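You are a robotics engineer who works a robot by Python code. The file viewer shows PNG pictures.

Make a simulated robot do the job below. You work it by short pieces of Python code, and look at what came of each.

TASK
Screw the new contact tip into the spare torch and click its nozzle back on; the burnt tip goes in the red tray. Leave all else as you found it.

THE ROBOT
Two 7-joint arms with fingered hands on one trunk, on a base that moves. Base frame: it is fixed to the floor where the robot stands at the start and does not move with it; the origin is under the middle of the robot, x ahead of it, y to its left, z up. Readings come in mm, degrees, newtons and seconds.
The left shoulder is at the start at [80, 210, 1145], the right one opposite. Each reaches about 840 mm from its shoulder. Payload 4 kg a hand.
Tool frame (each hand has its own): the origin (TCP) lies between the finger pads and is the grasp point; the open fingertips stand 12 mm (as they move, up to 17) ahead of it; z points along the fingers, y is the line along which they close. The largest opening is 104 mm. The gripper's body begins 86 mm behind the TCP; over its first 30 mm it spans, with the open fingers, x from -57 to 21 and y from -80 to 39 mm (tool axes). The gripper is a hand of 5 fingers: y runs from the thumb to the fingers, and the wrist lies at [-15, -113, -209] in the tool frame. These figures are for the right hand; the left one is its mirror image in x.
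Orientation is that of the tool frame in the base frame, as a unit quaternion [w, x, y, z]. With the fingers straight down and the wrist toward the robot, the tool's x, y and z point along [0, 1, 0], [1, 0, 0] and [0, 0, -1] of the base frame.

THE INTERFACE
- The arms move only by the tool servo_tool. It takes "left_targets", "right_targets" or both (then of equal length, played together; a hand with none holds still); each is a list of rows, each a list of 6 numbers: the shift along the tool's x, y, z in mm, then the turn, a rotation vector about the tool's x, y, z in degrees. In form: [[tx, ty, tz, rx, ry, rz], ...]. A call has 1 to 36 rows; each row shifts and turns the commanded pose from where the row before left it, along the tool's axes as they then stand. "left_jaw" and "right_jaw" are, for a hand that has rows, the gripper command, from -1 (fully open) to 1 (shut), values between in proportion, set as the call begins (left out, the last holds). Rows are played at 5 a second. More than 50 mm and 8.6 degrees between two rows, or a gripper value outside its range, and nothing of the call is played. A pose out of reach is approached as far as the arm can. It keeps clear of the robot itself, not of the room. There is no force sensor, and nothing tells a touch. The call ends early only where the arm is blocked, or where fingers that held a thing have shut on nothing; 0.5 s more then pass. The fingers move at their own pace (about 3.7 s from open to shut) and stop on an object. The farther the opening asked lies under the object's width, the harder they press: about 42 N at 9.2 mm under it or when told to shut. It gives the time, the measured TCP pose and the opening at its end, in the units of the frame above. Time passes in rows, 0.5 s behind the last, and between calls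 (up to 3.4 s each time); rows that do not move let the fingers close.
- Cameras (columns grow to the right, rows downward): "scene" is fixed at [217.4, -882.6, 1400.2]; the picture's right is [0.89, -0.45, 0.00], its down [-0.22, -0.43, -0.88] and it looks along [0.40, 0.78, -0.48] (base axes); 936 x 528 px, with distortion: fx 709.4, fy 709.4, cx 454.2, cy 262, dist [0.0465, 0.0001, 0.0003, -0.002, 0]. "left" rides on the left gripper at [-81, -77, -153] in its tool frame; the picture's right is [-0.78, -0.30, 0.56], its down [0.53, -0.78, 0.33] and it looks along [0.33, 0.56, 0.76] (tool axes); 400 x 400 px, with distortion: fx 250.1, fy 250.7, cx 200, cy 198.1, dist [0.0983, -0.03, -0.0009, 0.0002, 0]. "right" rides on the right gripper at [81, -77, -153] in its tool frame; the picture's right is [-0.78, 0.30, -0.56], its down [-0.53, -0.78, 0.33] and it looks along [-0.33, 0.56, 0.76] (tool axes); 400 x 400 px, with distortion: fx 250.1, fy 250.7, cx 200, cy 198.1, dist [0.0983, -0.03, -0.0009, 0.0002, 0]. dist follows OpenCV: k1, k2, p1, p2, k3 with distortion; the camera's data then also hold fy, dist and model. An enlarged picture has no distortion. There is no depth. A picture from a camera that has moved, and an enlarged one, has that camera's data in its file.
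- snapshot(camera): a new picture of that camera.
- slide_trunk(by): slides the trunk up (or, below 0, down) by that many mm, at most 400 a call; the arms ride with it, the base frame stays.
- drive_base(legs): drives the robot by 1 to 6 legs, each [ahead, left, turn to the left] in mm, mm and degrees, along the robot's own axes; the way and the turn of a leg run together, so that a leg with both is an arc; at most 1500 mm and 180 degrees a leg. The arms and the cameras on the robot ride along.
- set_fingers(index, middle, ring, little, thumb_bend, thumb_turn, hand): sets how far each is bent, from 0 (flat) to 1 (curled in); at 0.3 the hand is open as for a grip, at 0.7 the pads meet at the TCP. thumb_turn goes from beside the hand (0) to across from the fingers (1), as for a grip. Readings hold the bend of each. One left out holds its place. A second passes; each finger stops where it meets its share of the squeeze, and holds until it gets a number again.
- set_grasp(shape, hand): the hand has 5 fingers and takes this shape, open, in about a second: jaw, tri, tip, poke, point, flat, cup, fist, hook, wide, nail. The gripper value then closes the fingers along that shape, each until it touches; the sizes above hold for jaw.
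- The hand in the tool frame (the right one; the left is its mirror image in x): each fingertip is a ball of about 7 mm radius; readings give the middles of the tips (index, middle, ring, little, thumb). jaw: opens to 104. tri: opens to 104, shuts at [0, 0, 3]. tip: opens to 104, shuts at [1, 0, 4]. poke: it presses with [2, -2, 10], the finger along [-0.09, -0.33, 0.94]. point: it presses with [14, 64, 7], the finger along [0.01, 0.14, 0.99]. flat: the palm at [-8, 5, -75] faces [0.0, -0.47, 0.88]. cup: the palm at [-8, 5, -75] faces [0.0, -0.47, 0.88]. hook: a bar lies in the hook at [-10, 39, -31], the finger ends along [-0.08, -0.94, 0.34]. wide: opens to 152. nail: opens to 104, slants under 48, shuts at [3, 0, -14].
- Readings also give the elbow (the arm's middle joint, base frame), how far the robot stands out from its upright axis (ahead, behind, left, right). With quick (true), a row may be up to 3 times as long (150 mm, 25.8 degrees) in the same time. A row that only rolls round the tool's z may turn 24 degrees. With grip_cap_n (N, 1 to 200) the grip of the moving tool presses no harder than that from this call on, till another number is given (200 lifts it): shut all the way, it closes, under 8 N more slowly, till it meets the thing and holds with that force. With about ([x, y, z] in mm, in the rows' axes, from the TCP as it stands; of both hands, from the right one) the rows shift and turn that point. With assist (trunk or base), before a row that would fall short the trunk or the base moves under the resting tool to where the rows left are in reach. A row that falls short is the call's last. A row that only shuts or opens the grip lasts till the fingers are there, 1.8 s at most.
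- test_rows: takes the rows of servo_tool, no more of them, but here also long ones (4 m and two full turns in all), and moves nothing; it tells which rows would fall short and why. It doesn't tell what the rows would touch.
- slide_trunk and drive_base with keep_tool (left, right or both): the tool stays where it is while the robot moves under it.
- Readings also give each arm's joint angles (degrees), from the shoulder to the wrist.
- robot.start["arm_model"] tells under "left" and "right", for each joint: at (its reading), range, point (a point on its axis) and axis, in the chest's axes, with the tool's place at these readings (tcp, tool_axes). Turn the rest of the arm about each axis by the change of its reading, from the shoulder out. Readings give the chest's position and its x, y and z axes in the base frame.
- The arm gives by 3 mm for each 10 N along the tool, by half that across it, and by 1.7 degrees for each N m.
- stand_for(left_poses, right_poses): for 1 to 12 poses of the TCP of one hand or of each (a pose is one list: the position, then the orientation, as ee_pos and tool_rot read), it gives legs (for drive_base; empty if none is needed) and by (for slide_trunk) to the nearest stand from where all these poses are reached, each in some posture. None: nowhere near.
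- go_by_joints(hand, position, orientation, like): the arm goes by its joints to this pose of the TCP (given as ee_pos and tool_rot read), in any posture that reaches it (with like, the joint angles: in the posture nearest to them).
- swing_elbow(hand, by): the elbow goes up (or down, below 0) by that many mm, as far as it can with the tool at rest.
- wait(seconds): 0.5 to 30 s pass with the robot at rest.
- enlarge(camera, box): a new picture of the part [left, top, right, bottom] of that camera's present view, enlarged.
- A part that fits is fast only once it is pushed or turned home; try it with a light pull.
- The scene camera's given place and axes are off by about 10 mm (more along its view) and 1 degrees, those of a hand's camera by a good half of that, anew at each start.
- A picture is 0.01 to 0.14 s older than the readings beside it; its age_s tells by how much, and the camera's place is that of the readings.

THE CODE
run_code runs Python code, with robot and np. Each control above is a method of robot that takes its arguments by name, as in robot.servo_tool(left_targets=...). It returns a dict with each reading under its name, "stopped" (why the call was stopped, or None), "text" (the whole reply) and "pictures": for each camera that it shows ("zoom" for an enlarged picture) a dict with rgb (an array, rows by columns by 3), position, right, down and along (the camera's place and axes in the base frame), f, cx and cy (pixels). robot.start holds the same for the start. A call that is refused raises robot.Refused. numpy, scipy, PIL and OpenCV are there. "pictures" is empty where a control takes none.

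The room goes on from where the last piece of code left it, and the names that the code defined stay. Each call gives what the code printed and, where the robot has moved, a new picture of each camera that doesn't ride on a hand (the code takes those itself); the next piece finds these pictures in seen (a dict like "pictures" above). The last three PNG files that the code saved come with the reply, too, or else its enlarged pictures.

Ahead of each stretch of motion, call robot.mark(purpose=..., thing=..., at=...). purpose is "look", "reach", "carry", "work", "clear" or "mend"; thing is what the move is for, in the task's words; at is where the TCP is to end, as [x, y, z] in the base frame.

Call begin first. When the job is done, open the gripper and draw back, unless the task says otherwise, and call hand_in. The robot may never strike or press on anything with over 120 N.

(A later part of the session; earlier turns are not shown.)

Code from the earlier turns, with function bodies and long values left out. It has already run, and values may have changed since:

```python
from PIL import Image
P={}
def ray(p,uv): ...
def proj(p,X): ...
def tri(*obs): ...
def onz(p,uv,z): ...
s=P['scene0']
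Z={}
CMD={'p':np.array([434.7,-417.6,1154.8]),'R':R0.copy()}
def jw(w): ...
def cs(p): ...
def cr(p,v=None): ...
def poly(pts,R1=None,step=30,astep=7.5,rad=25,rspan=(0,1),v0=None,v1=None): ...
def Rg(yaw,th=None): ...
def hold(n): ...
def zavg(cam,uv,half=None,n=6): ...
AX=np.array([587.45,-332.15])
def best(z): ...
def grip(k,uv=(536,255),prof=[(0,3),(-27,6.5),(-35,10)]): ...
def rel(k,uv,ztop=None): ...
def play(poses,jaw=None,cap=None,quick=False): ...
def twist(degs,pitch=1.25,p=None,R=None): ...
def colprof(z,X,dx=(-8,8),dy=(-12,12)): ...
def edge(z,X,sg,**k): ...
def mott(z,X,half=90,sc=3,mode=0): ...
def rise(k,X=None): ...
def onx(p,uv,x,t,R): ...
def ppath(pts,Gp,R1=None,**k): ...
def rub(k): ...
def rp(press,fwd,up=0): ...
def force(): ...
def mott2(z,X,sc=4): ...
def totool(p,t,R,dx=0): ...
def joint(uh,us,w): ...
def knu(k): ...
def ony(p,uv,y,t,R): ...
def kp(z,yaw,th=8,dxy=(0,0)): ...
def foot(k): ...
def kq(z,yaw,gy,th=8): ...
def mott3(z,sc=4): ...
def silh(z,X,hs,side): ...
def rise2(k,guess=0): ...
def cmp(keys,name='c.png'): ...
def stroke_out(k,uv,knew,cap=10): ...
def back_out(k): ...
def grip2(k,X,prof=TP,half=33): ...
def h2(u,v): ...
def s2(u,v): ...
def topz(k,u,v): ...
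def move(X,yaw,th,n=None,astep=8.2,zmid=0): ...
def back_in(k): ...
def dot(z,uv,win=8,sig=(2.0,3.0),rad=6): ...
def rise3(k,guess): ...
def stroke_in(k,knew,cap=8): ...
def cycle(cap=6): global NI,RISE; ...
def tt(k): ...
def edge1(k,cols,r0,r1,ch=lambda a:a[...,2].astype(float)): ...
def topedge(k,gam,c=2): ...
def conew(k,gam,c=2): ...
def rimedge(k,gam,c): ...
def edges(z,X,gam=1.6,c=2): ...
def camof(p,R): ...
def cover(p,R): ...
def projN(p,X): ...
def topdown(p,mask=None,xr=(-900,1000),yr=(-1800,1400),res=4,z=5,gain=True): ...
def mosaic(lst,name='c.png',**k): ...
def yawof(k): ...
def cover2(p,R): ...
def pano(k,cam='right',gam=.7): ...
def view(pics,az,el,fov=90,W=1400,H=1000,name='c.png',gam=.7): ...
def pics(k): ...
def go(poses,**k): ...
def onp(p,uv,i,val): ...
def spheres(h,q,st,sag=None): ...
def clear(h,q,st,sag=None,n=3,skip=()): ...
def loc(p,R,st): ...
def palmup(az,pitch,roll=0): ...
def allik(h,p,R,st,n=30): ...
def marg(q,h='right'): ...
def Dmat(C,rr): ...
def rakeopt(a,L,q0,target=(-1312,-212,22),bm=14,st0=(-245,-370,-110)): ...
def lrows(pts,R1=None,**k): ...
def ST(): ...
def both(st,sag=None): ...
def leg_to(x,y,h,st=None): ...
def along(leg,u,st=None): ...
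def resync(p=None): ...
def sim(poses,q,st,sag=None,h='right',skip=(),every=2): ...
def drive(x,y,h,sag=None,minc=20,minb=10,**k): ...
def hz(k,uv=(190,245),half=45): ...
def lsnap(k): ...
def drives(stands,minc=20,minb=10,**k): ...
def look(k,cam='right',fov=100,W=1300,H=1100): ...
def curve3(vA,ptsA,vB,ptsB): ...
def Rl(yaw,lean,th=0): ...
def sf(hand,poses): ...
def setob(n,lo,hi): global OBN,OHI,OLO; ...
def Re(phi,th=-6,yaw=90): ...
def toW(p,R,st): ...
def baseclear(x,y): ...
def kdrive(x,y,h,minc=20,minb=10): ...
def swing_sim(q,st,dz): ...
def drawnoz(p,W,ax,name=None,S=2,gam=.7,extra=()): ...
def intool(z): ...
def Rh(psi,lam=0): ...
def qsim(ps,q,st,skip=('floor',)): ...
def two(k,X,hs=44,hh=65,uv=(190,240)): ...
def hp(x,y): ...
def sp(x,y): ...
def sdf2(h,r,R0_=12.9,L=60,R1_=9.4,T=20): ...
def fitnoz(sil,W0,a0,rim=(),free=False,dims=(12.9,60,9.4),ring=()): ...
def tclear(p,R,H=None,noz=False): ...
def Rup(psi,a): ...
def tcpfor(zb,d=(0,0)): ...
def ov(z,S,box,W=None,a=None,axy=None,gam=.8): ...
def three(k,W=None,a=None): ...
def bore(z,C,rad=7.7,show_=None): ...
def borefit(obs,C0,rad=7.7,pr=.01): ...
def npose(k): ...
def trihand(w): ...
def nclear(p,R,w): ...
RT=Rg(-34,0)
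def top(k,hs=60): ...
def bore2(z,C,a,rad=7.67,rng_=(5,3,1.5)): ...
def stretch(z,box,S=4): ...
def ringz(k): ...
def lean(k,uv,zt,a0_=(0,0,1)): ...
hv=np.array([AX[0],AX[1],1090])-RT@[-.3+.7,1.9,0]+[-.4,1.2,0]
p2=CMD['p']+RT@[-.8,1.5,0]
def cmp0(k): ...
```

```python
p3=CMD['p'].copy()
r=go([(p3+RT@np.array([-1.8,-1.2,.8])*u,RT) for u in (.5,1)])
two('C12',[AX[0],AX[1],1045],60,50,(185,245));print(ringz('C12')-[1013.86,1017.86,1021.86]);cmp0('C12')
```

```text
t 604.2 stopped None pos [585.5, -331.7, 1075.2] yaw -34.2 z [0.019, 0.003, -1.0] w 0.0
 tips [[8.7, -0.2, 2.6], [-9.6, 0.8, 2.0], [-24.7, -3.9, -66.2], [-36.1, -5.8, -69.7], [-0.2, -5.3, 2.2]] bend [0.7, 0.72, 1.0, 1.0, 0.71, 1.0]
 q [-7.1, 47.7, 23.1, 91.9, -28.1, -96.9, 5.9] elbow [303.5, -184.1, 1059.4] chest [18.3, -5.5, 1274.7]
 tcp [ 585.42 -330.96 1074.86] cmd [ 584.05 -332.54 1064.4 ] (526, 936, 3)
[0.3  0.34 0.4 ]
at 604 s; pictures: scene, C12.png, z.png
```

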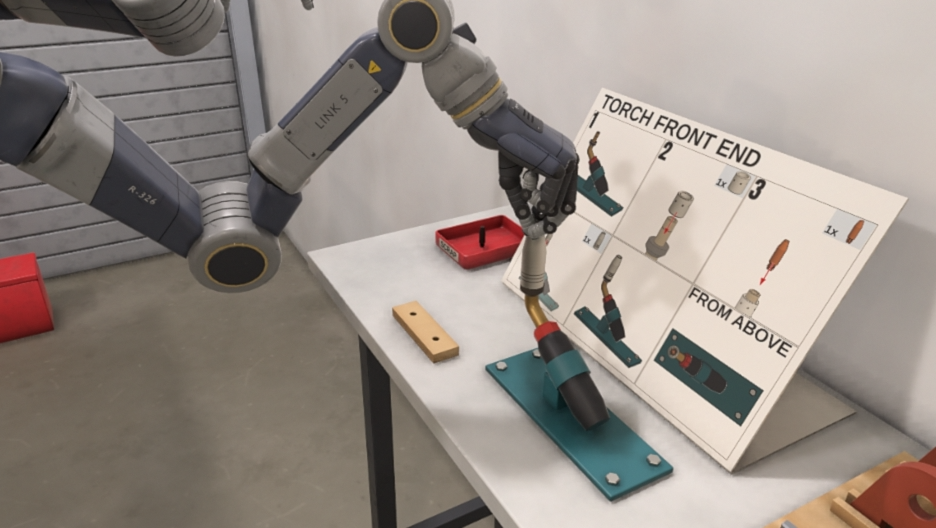

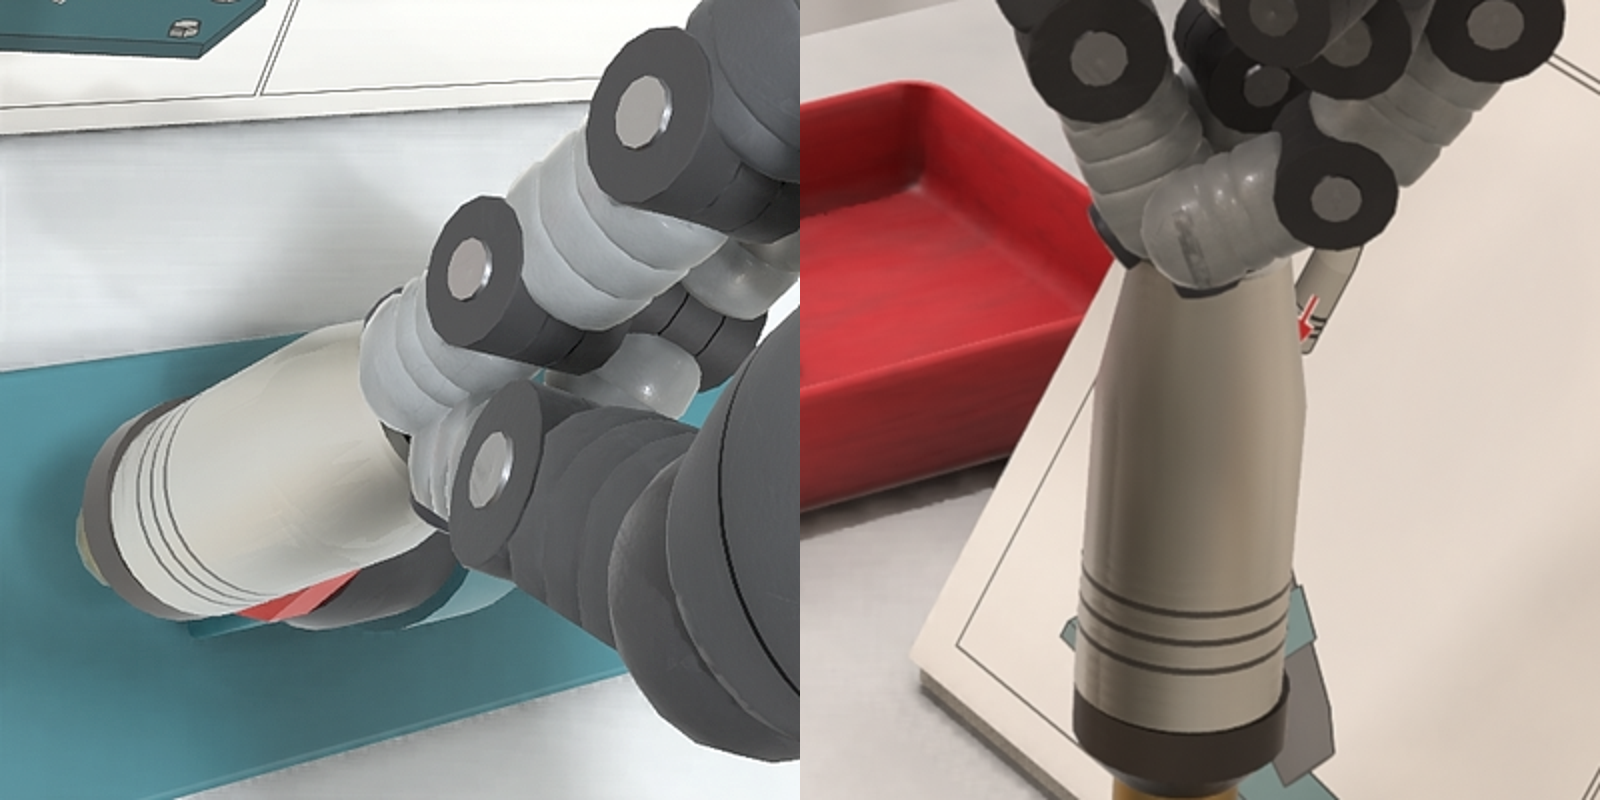

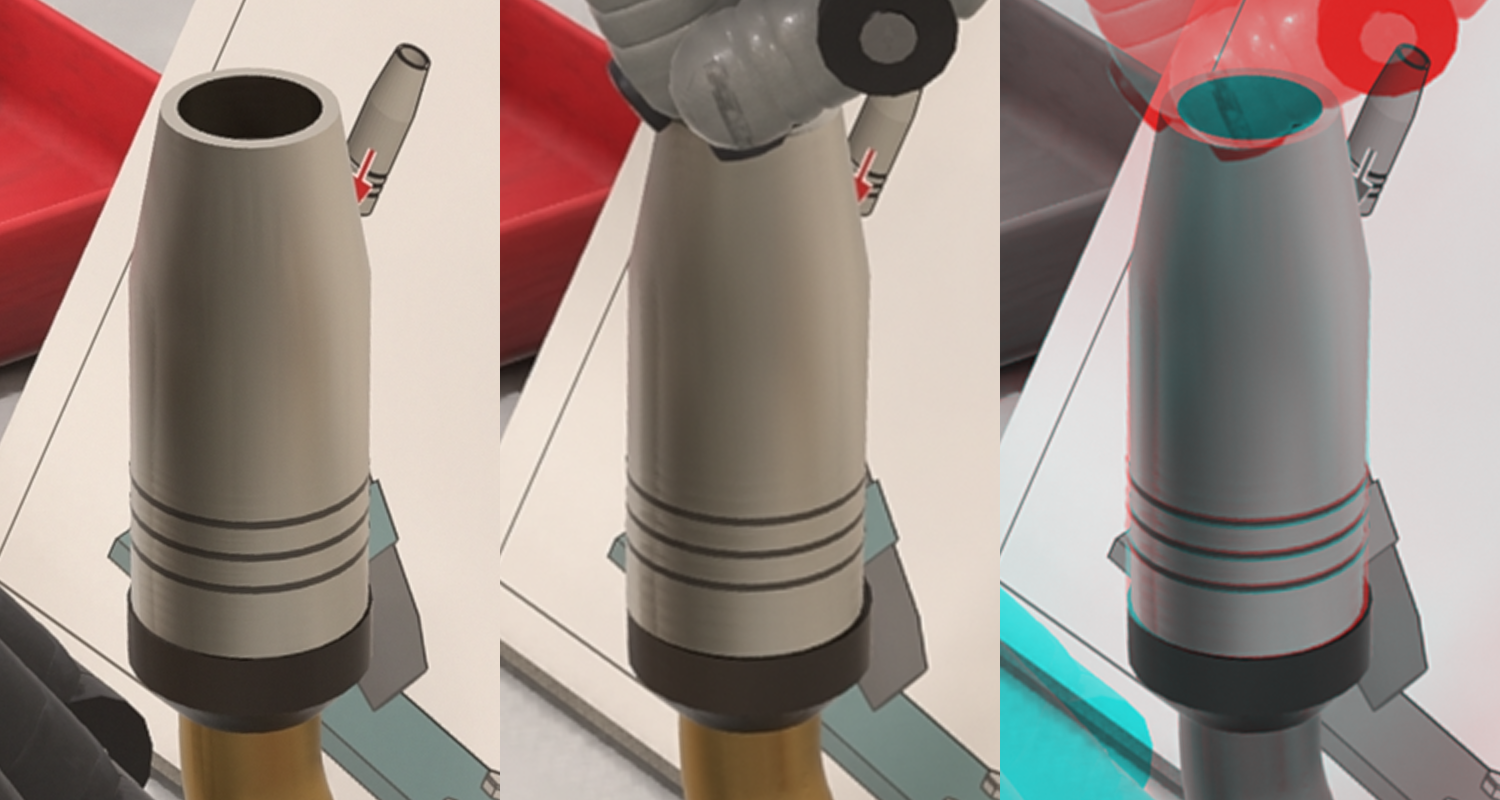

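```python
p3=CMD['p'].copy();hv=np.array([586.3,-330.6,1084.])
r=go([(p3+(hv-p3)*u,RT) for u in (.2,.5,.8,1)])
r=go(hold(3),jaw=jw(36))
two('C13',[AX[0],AX[1],1045],60,50,(185,245));print(ringz('C13')-[1013.86,1017.86,1021.86]);cmp0('C13')
for zz in (cs(P['s_noz']),cs(Z['s','noz']),cs(Z['C13','s'])):
    try:
        C0=np.array([AX[0],AX[1],1065.5]);C,a,rad,sd=bore2(zz,C0,np.array([0,0,1.]));print(C-[AX[0],AX[1],0],np.degrees(a[:2]),rad,sd)
    except Exception as e:print(e)
```

```text
t 605.4 stopped None pos [587.2, -331.3, 1083.3] yaw -34.1 z [-0.001, 0.002, -1.0] w 0.0
 tips [[8.0, 1.6, 4.7], [-8.6, 1.6, 3.1], [-25.0, -4.2, -65.5], [-36.1, -5.8, -69.7], [0.0, -3.4, 1.5]] bend [0.71, 0.72, 1.0, 1.0, 0.7, 1.0]
 q [-7.0, 49.6, 22.3, 91.3, -29.1, -99.1, 5.4] elbow [310.9, -184.0, 1066.2] chest [20.5, -7.6, 1275.0]
t 606.9 stopped None pos [587.4, -331.6, 1083.1] yaw -34.1 z [-0.001, 0.002, -1.0] w 37.0
 tips [[8.9, 25.3, 3.5], [-8.2, 25.0, 3.4], [-25.1, -6.8, -55.5], [-35.4, -8.5, -62.2], [0.4, -26.2, 2.7]] bend [0.56, 0.57, 0.95, 0.96, 0.56, 1.0]
 q [-7.0, 49.6, 22.4, 91.3, -29.0, -99.1, 5.4] elbow [310.9, -184.0, 1066.2] chest [20.6, -7.6, 1275.0]
 tcp [ 586.77 -330.82 1083.34] cmd [ 586.3 -330.6 1084. ] (526, 936, 3)
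[0.28 0.32 0.36]
[  -0.08   -0.01 1065.43] [0.43 0.54] 7.555540815095379 0.014424840848636378
[  -0.05   -0.05 1065.4 ] [0.36 0.59] 7.572243197319161 0.013774720642319454
[   0.38   -0.07 1065.88] [2.13 1.14] 7.4987722212029855 0.016891067977697457
at 607 s; pictures: scene, C13.png, z.png
```

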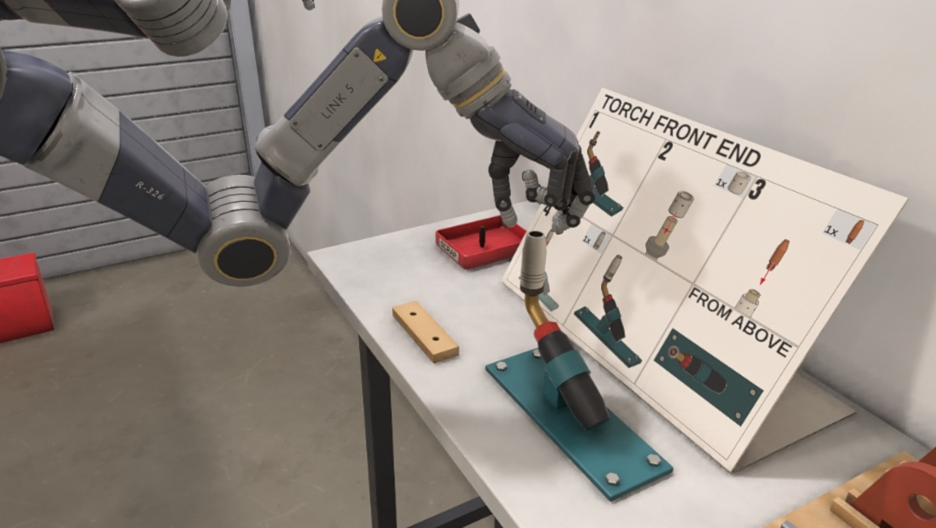

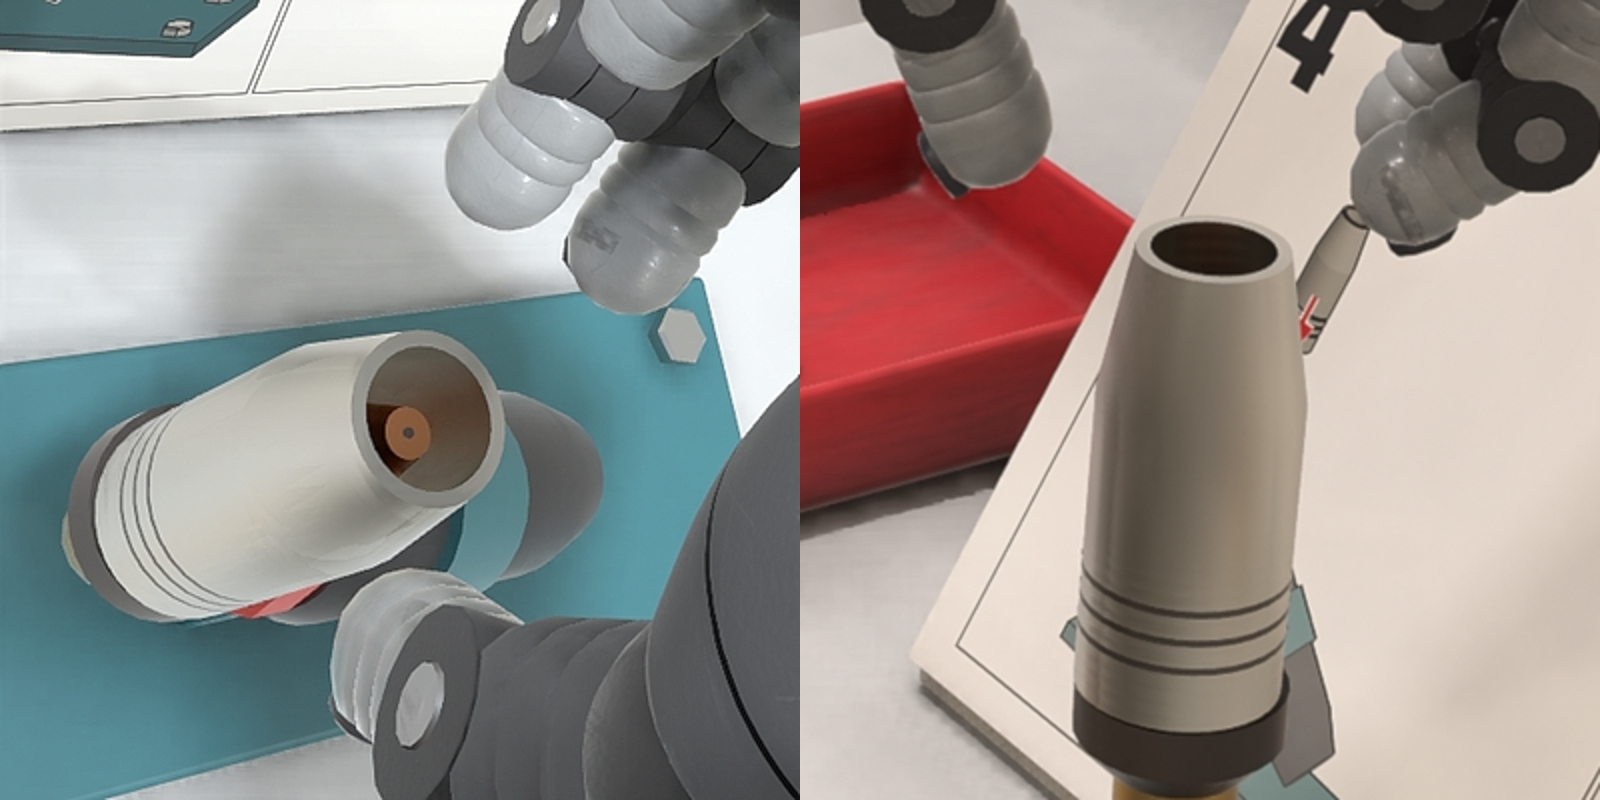

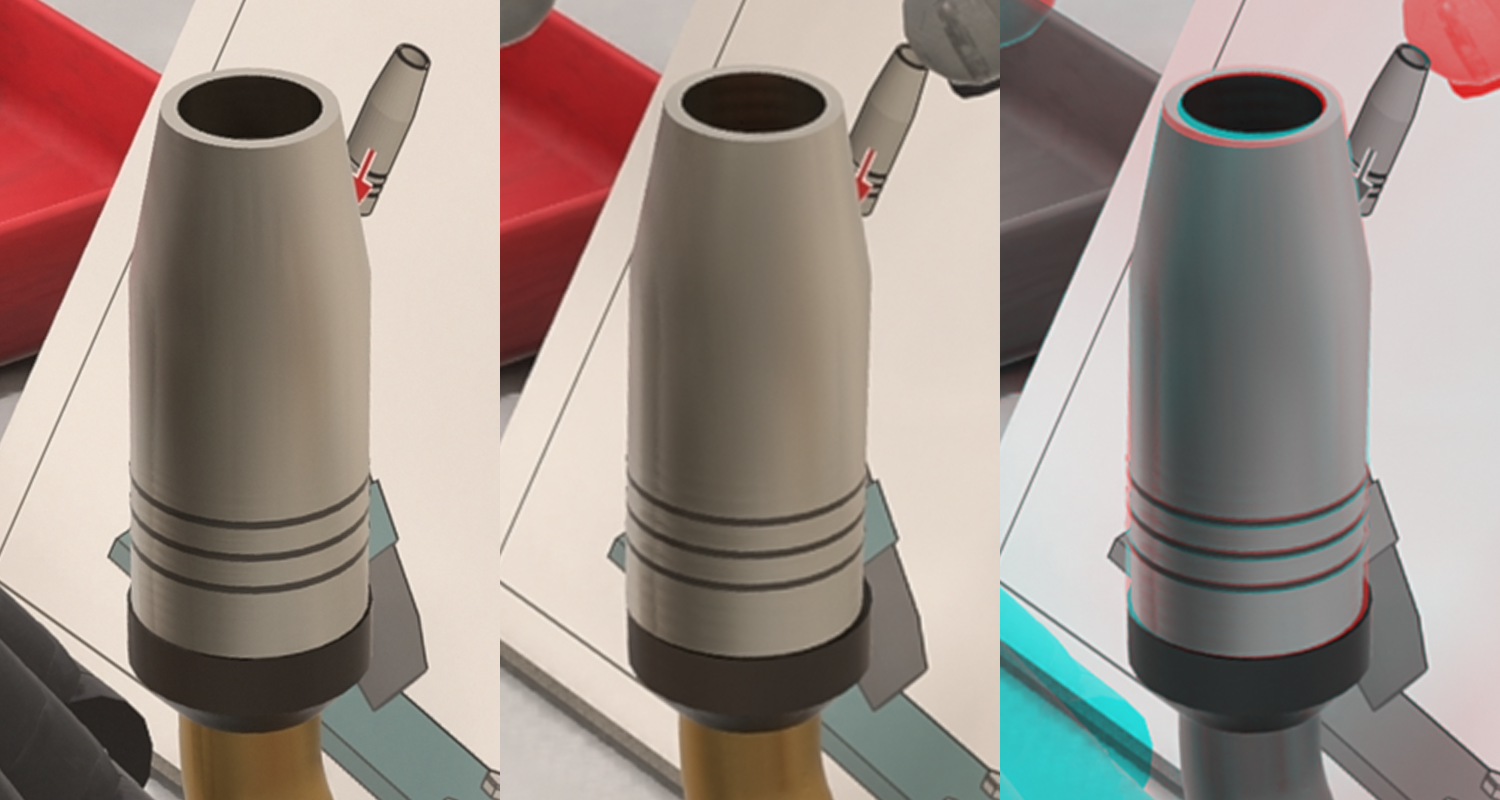

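```python
pg=np.array([586.2,-330.3,1040.5]);robot.mark(purpose='work',thing='nozzle',at=[float(v) for v in pg])
r=go(poly([pg],step=11))
r=go(hold(5),jaw=1,cap=12)
top('D1');print(ringz('D1')-[1013.86,1017.86,1021.86])
r=go([(pg+[0,0,d],RT) for d in (1.2,2.4,3.5)])
top('D2');print(ringz('D2')-[1013.86,1017.86,1021.86])
```

```text
t 608.3 stopped None pos [586.4, -331.5, 1039.2] yaw -34.1 z [-0.001, 0.002, -1.0] w 37.0
 tips [[8.9, 25.3, 3.5], [-8.2, 25.0, 3.4], [-25.1, -6.8, -55.5], [-35.4, -8.5, -62.2], [0.4, -26.2, 2.7]] bend [0.56, 0.57, 0.95, 0.96, 0.56, 1.0]
 q [-8.7, 43.4, 25.0, 91.2, -27.5, -92.9, 7.1] elbow [286.5, -181.2, 1043.3] chest [20.5, -7.7, 1274.7]
t 610.2 stopped None pos [586.5, -331.4, 1039.1] yaw -34.1 z [-0.001, 0.002, -1.0] w 22.2
 tips [[8.1, 18.0, 4.5], [-9.2, 16.2, 2.9], [-24.9, -6.4, -62.5], [-35.2, -6.8, -68.7], [-0.1, -16.3, 2.3]] bend [0.62, 0.62, 1.0, 1.0, 0.62, 1.0]
 q [-8.7, 43.4, 25.0, 91.2, -27.5, -92.9, 7.1] elbow [286.5, -181.2, 1043.3] chest [20.5, -7.6, 1274.7]
 tcp [ 586.27 -330.68 1038.9 ] cmd [ 586.2 -330.3 1040.5] (526, 936, 3)
[0.26 0.3  0.36]
t 611.3 stopped None pos [587.1, -333.0, 1040.0] yaw -34.3 z [-0.006, 0.003, -1.0] w 20.3
 tips [[7.9, 16.7, 4.4], [-8.6, 16.2, 4.2], [-25.3, -4.3, -66.2], [-37.4, -5.9, -70.2], [1.1, -15.9, 2.8]] bend [0.62, 0.62, 1.0, 1.0, 0.63, 1.0]
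 q [-8.7, 43.7, 24.9, 91.3, -27.7, -93.4, 7.0] elbow [286.7, -179.7, 1045.5] chest [22.7, -6.2, 1273.6]
 tcp [ 586.14 -331.95 1040.19] cmd [ 586.2 -330.3 1044. ] (526, 936, 3)
[0.26 0.3  0.36]
at 611 s; pictures: scene, D1.png, D2.png
```

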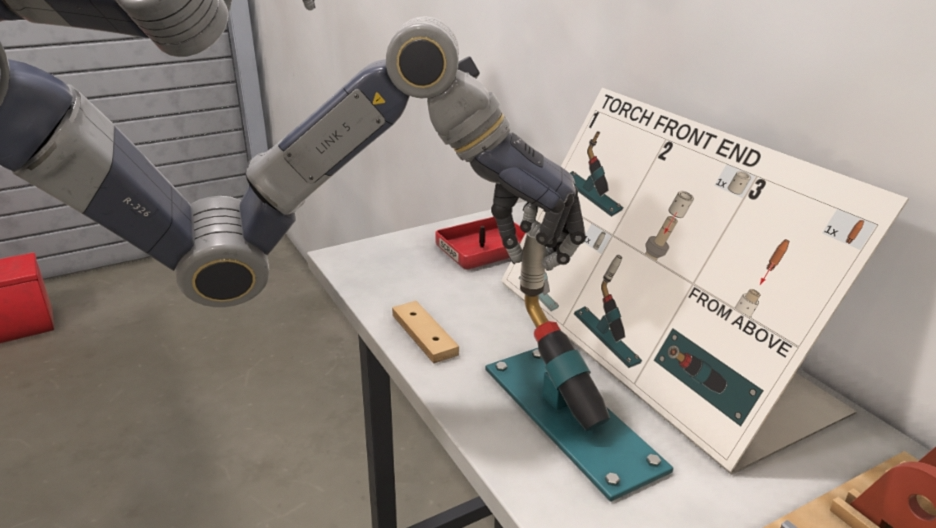

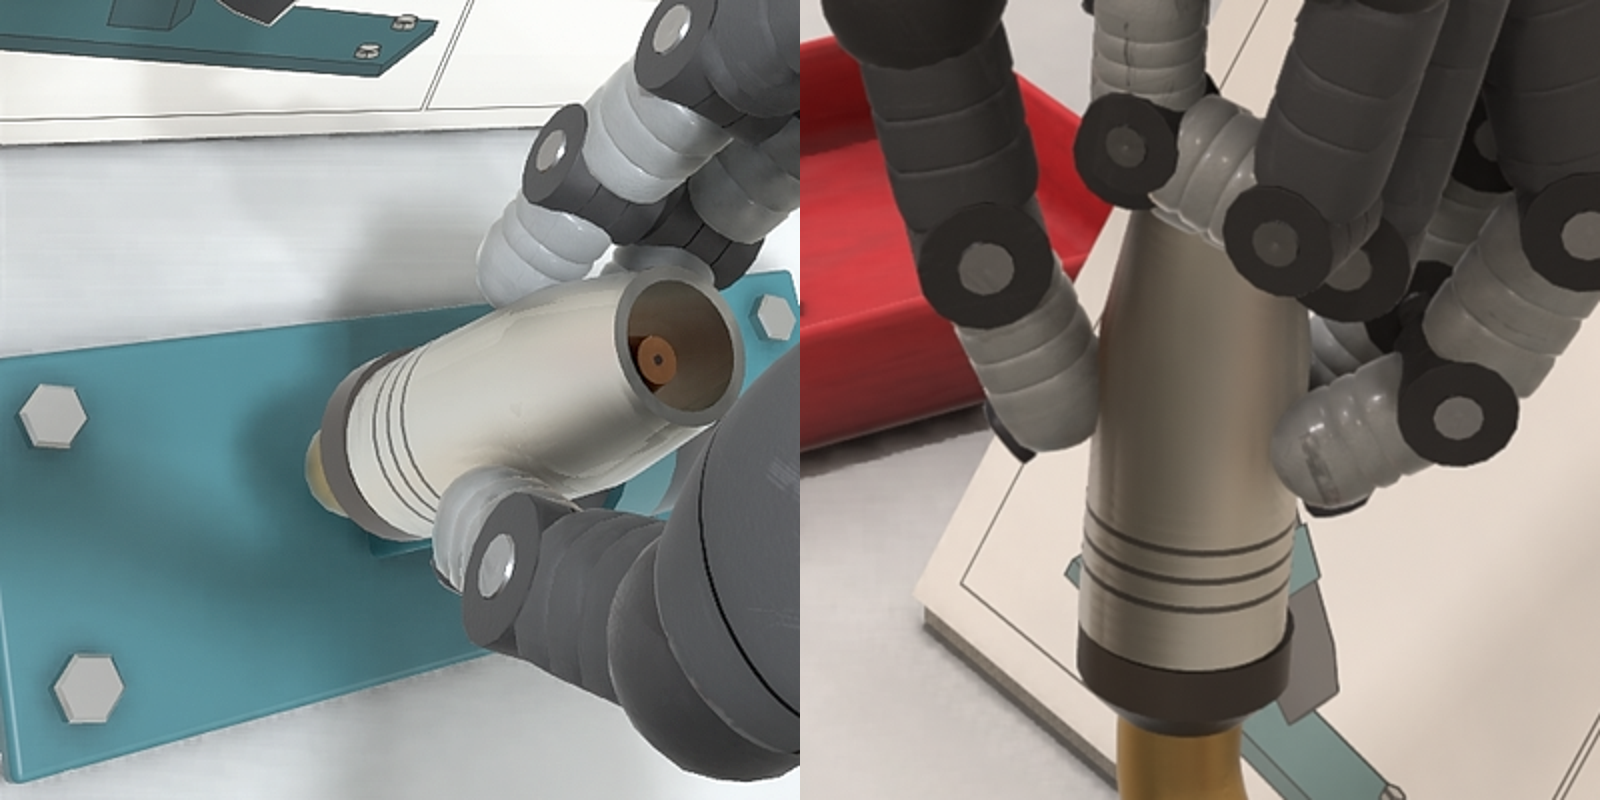

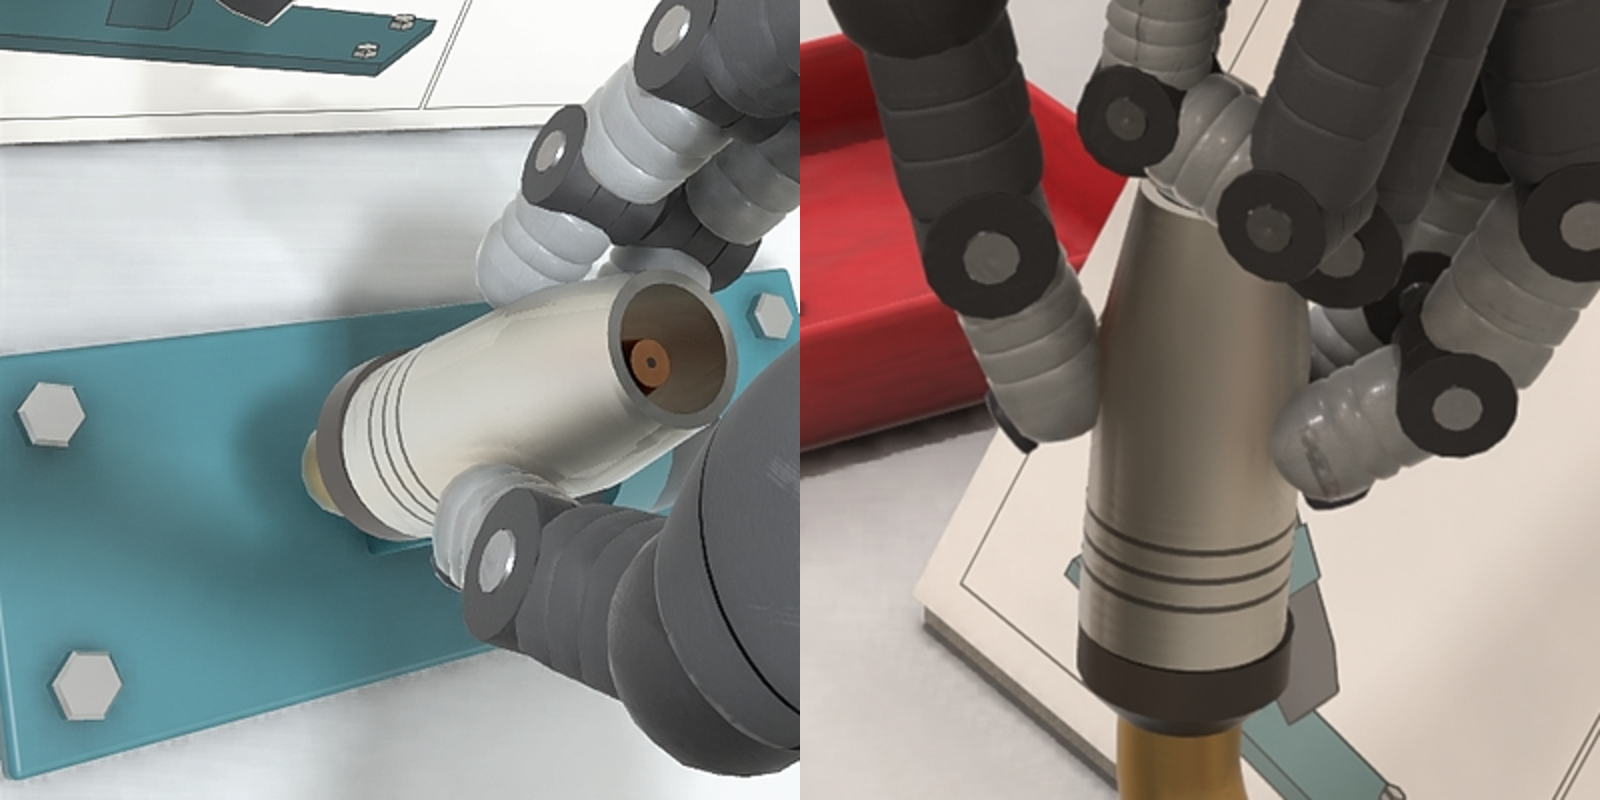

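```python
zh=dict(cr(Z['C13','h']));zs=cs(Z['C13','s'])
g=zh['rgb'].astype(float);u0=hp(408,433);yy,xx=np.mgrid[:400,:400];m=((xx-u0[0])**2+(yy-u0[1])**2<36);rb=g[:,:,0]-g[:,:,2];wgt=np.clip(np.median(rb[m])-rb-8,0,None)*m;ut=((xx*wgt).sum()/wgt.sum(),(yy*wgt).sum()/wgt.sum())
o,d=ray(zh,ut);T_=np.array([AX[0],AX[1],1060.4]);zh['position']=np.array(zh['position'])+(T_-(o+((T_-o)@d)*d));print(ut,u0,zh['position']-o)
Ch,ah,_,sd=bore2(zh,onz(zh,hp(428,418),1065.6),np.array([.02,0,1.]));Cs,as_,_,_=bore2(zs,np.array([AX[0],AX[1],1065.7]),np.array([0,0,1.]))
X,e=tri((zh,proj(zh,Ch)),(zs,proj(zs,Cs)));print('top centre vs first seat',X-[AX[0]-.06,AX[1]-.03,1065.42],e,'tilt',np.degrees(ah[:2]),sd)
```

```text
(np.float64(203.9030362389814), np.float64(215.92556317335945)) (203.75, 216.25) [-0.42 -0.54  0.3 ]
top centre vs first seat [0.76 0.41 0.19] [0.01, 0.01] tilt [ 1.34 -0.76] 0.027955471155748597
at 611 s; pictures: none, as the robot has not moved
```

```python
HAND=trihand(90)
robot.mark(purpose='clear',thing='nozzle',at=[450,-320,1125])
r=go([(pg+[0,0,1.5],RT),(pg+[0,0,1],RT)],jaw=jw(60))
ps=poly([[586,-330,1118],[450,-320,1125]],Rg(-30,-20),step=25,rad=25,rspan=(.3,1))
print([tclear(p,R)[0] for p,R in ps])
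r=go(ps,jaw=-1)
Z['E','s']=zavg('scene',proj(cs(s),[AX[0],AX[1],1035]),44,3);print(ringz('E')-[1013.86,1017.86,1021.86]);cmp0('E')
zt=robot.enlarge(camera='scene',box=[370,195,670,365])['pictures']['zoom'];Image.fromarray(zt['rgb']).save('t.png')
now=robot.snapshot(camera='scene')['pictures']['scene'];Image.fromarray(np.vstack([P['scene0']['rgb'],now['rgb']])).save('ba.png')
```

```text
t 612.1 stopped None pos [586.3, -331.5, 1042.5] yaw -34.1 z [0.001, 0.003, -1.0] w 28.0
 tips [[9.2, 22.0, 4.4], [-8.0, 21.7, 4.4], [-25.1, -4.5, -65.0], [-37.4, -5.9, -70.2], [-0.4, -21.1, 2.9]] bend [0.58, 0.58, 1.0, 1.0, 0.6, 1.0]
 q [-8.7, 43.8, 24.9, 91.4, -27.6, -93.3, 6.9] elbow [286.7, -179.7, 1045.5] chest [21.7, -6.4, 1275.2]
[26, 39, 45, 56, 57, 56, 63, 75, 89, 101, 110]
t 614.9 stopped None pos [451.2, -320.8, 1124.6] yaw -30.2 z [0.295, -0.169, -0.94] w 97.9
 tips [[8.5, 58.2, 2.7], [-8.3, 58.9, 3.7], [-25.3, -7.1, -55.3], [-36.0, -8.1, -61.9], [0.2, -60.3, 1.5]] bend [0.3, 0.3, 0.95, 0.96, 0.34, 0.97]
 q [-12.7, 26.9, 22.3, 134.9, -24.2, -100.9, -1.1] elbow [211.4, -183.1, 1001.1] chest [20.0, -6.2, 1274.7]
[0.28 0.34 0.38]
at 617 s; pictures: scene, z.png, t.png, ba.png
```

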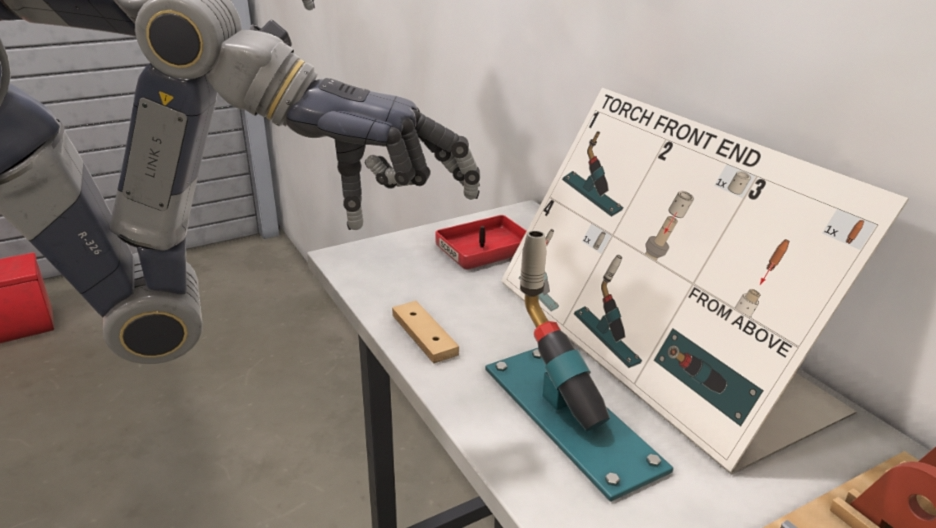

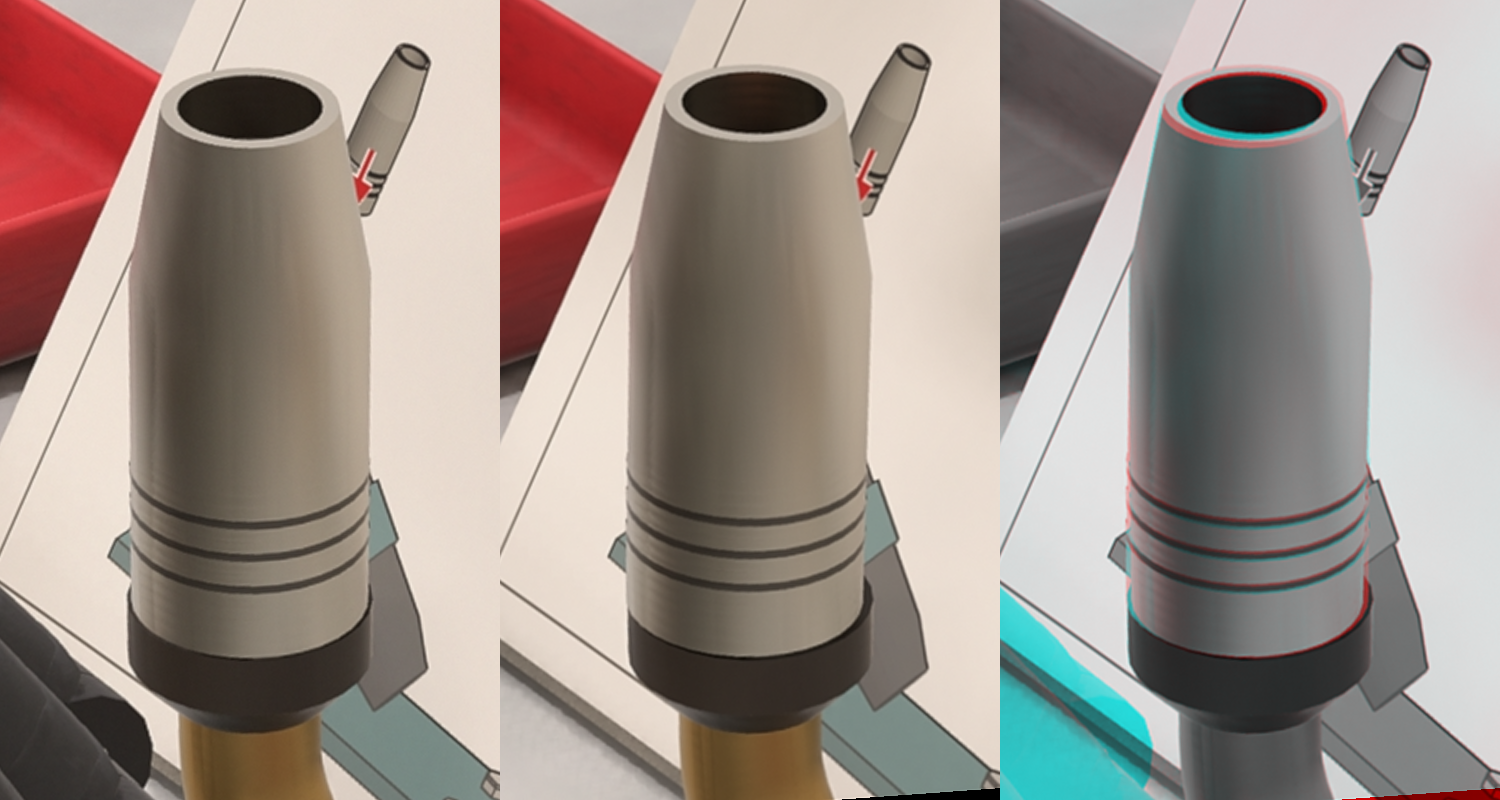

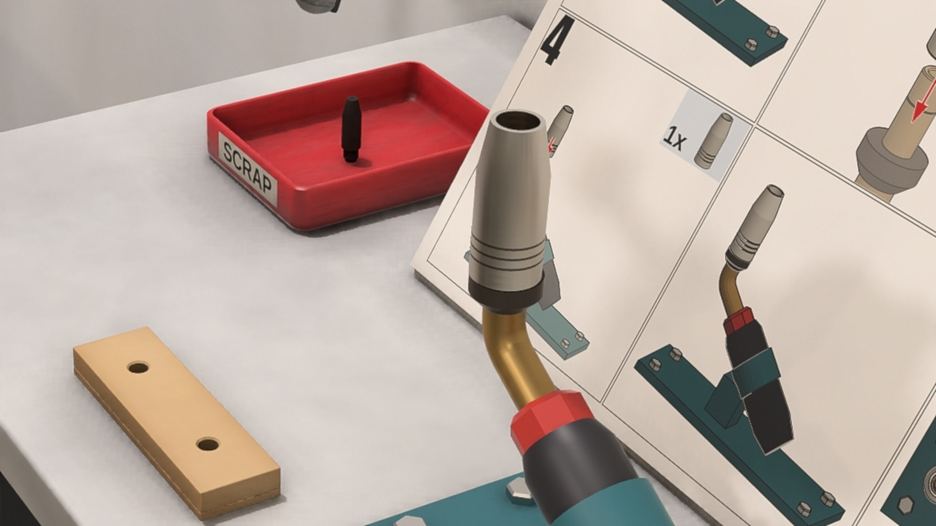

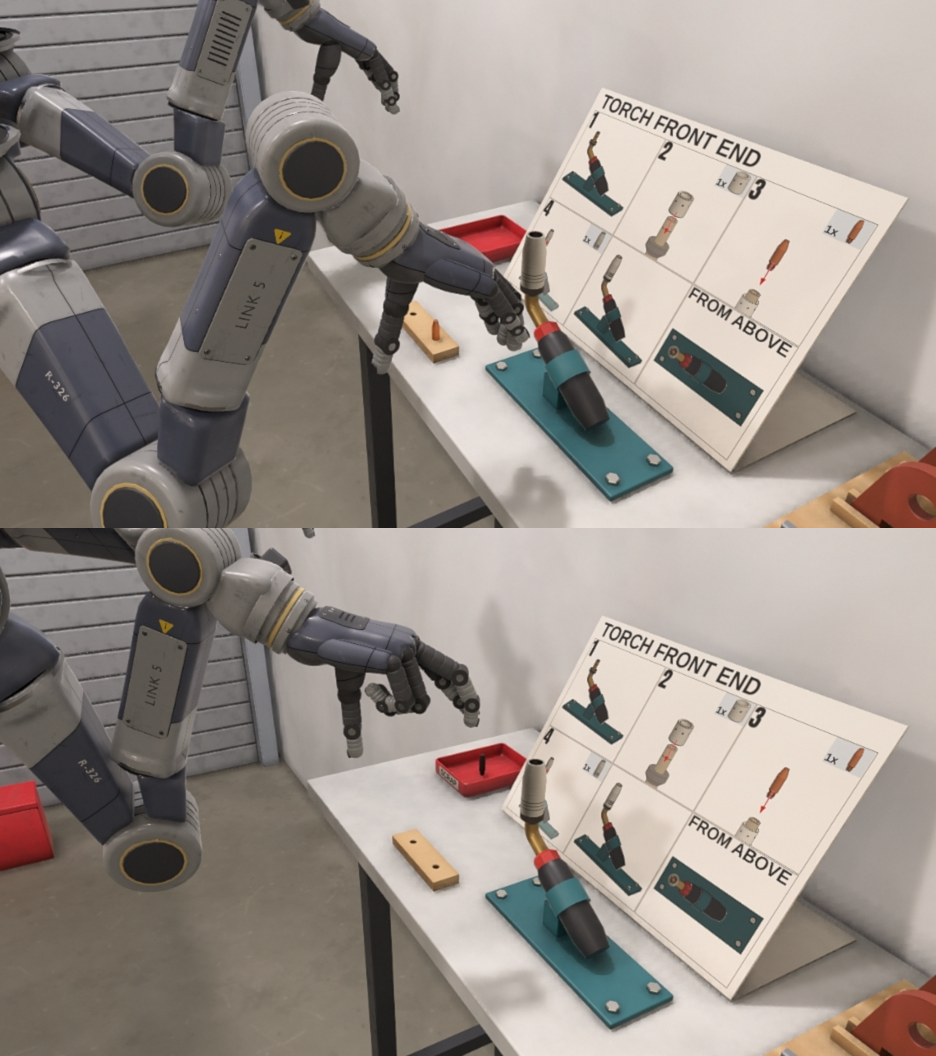

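Request:
hand_in()

```text
Handed in.
```

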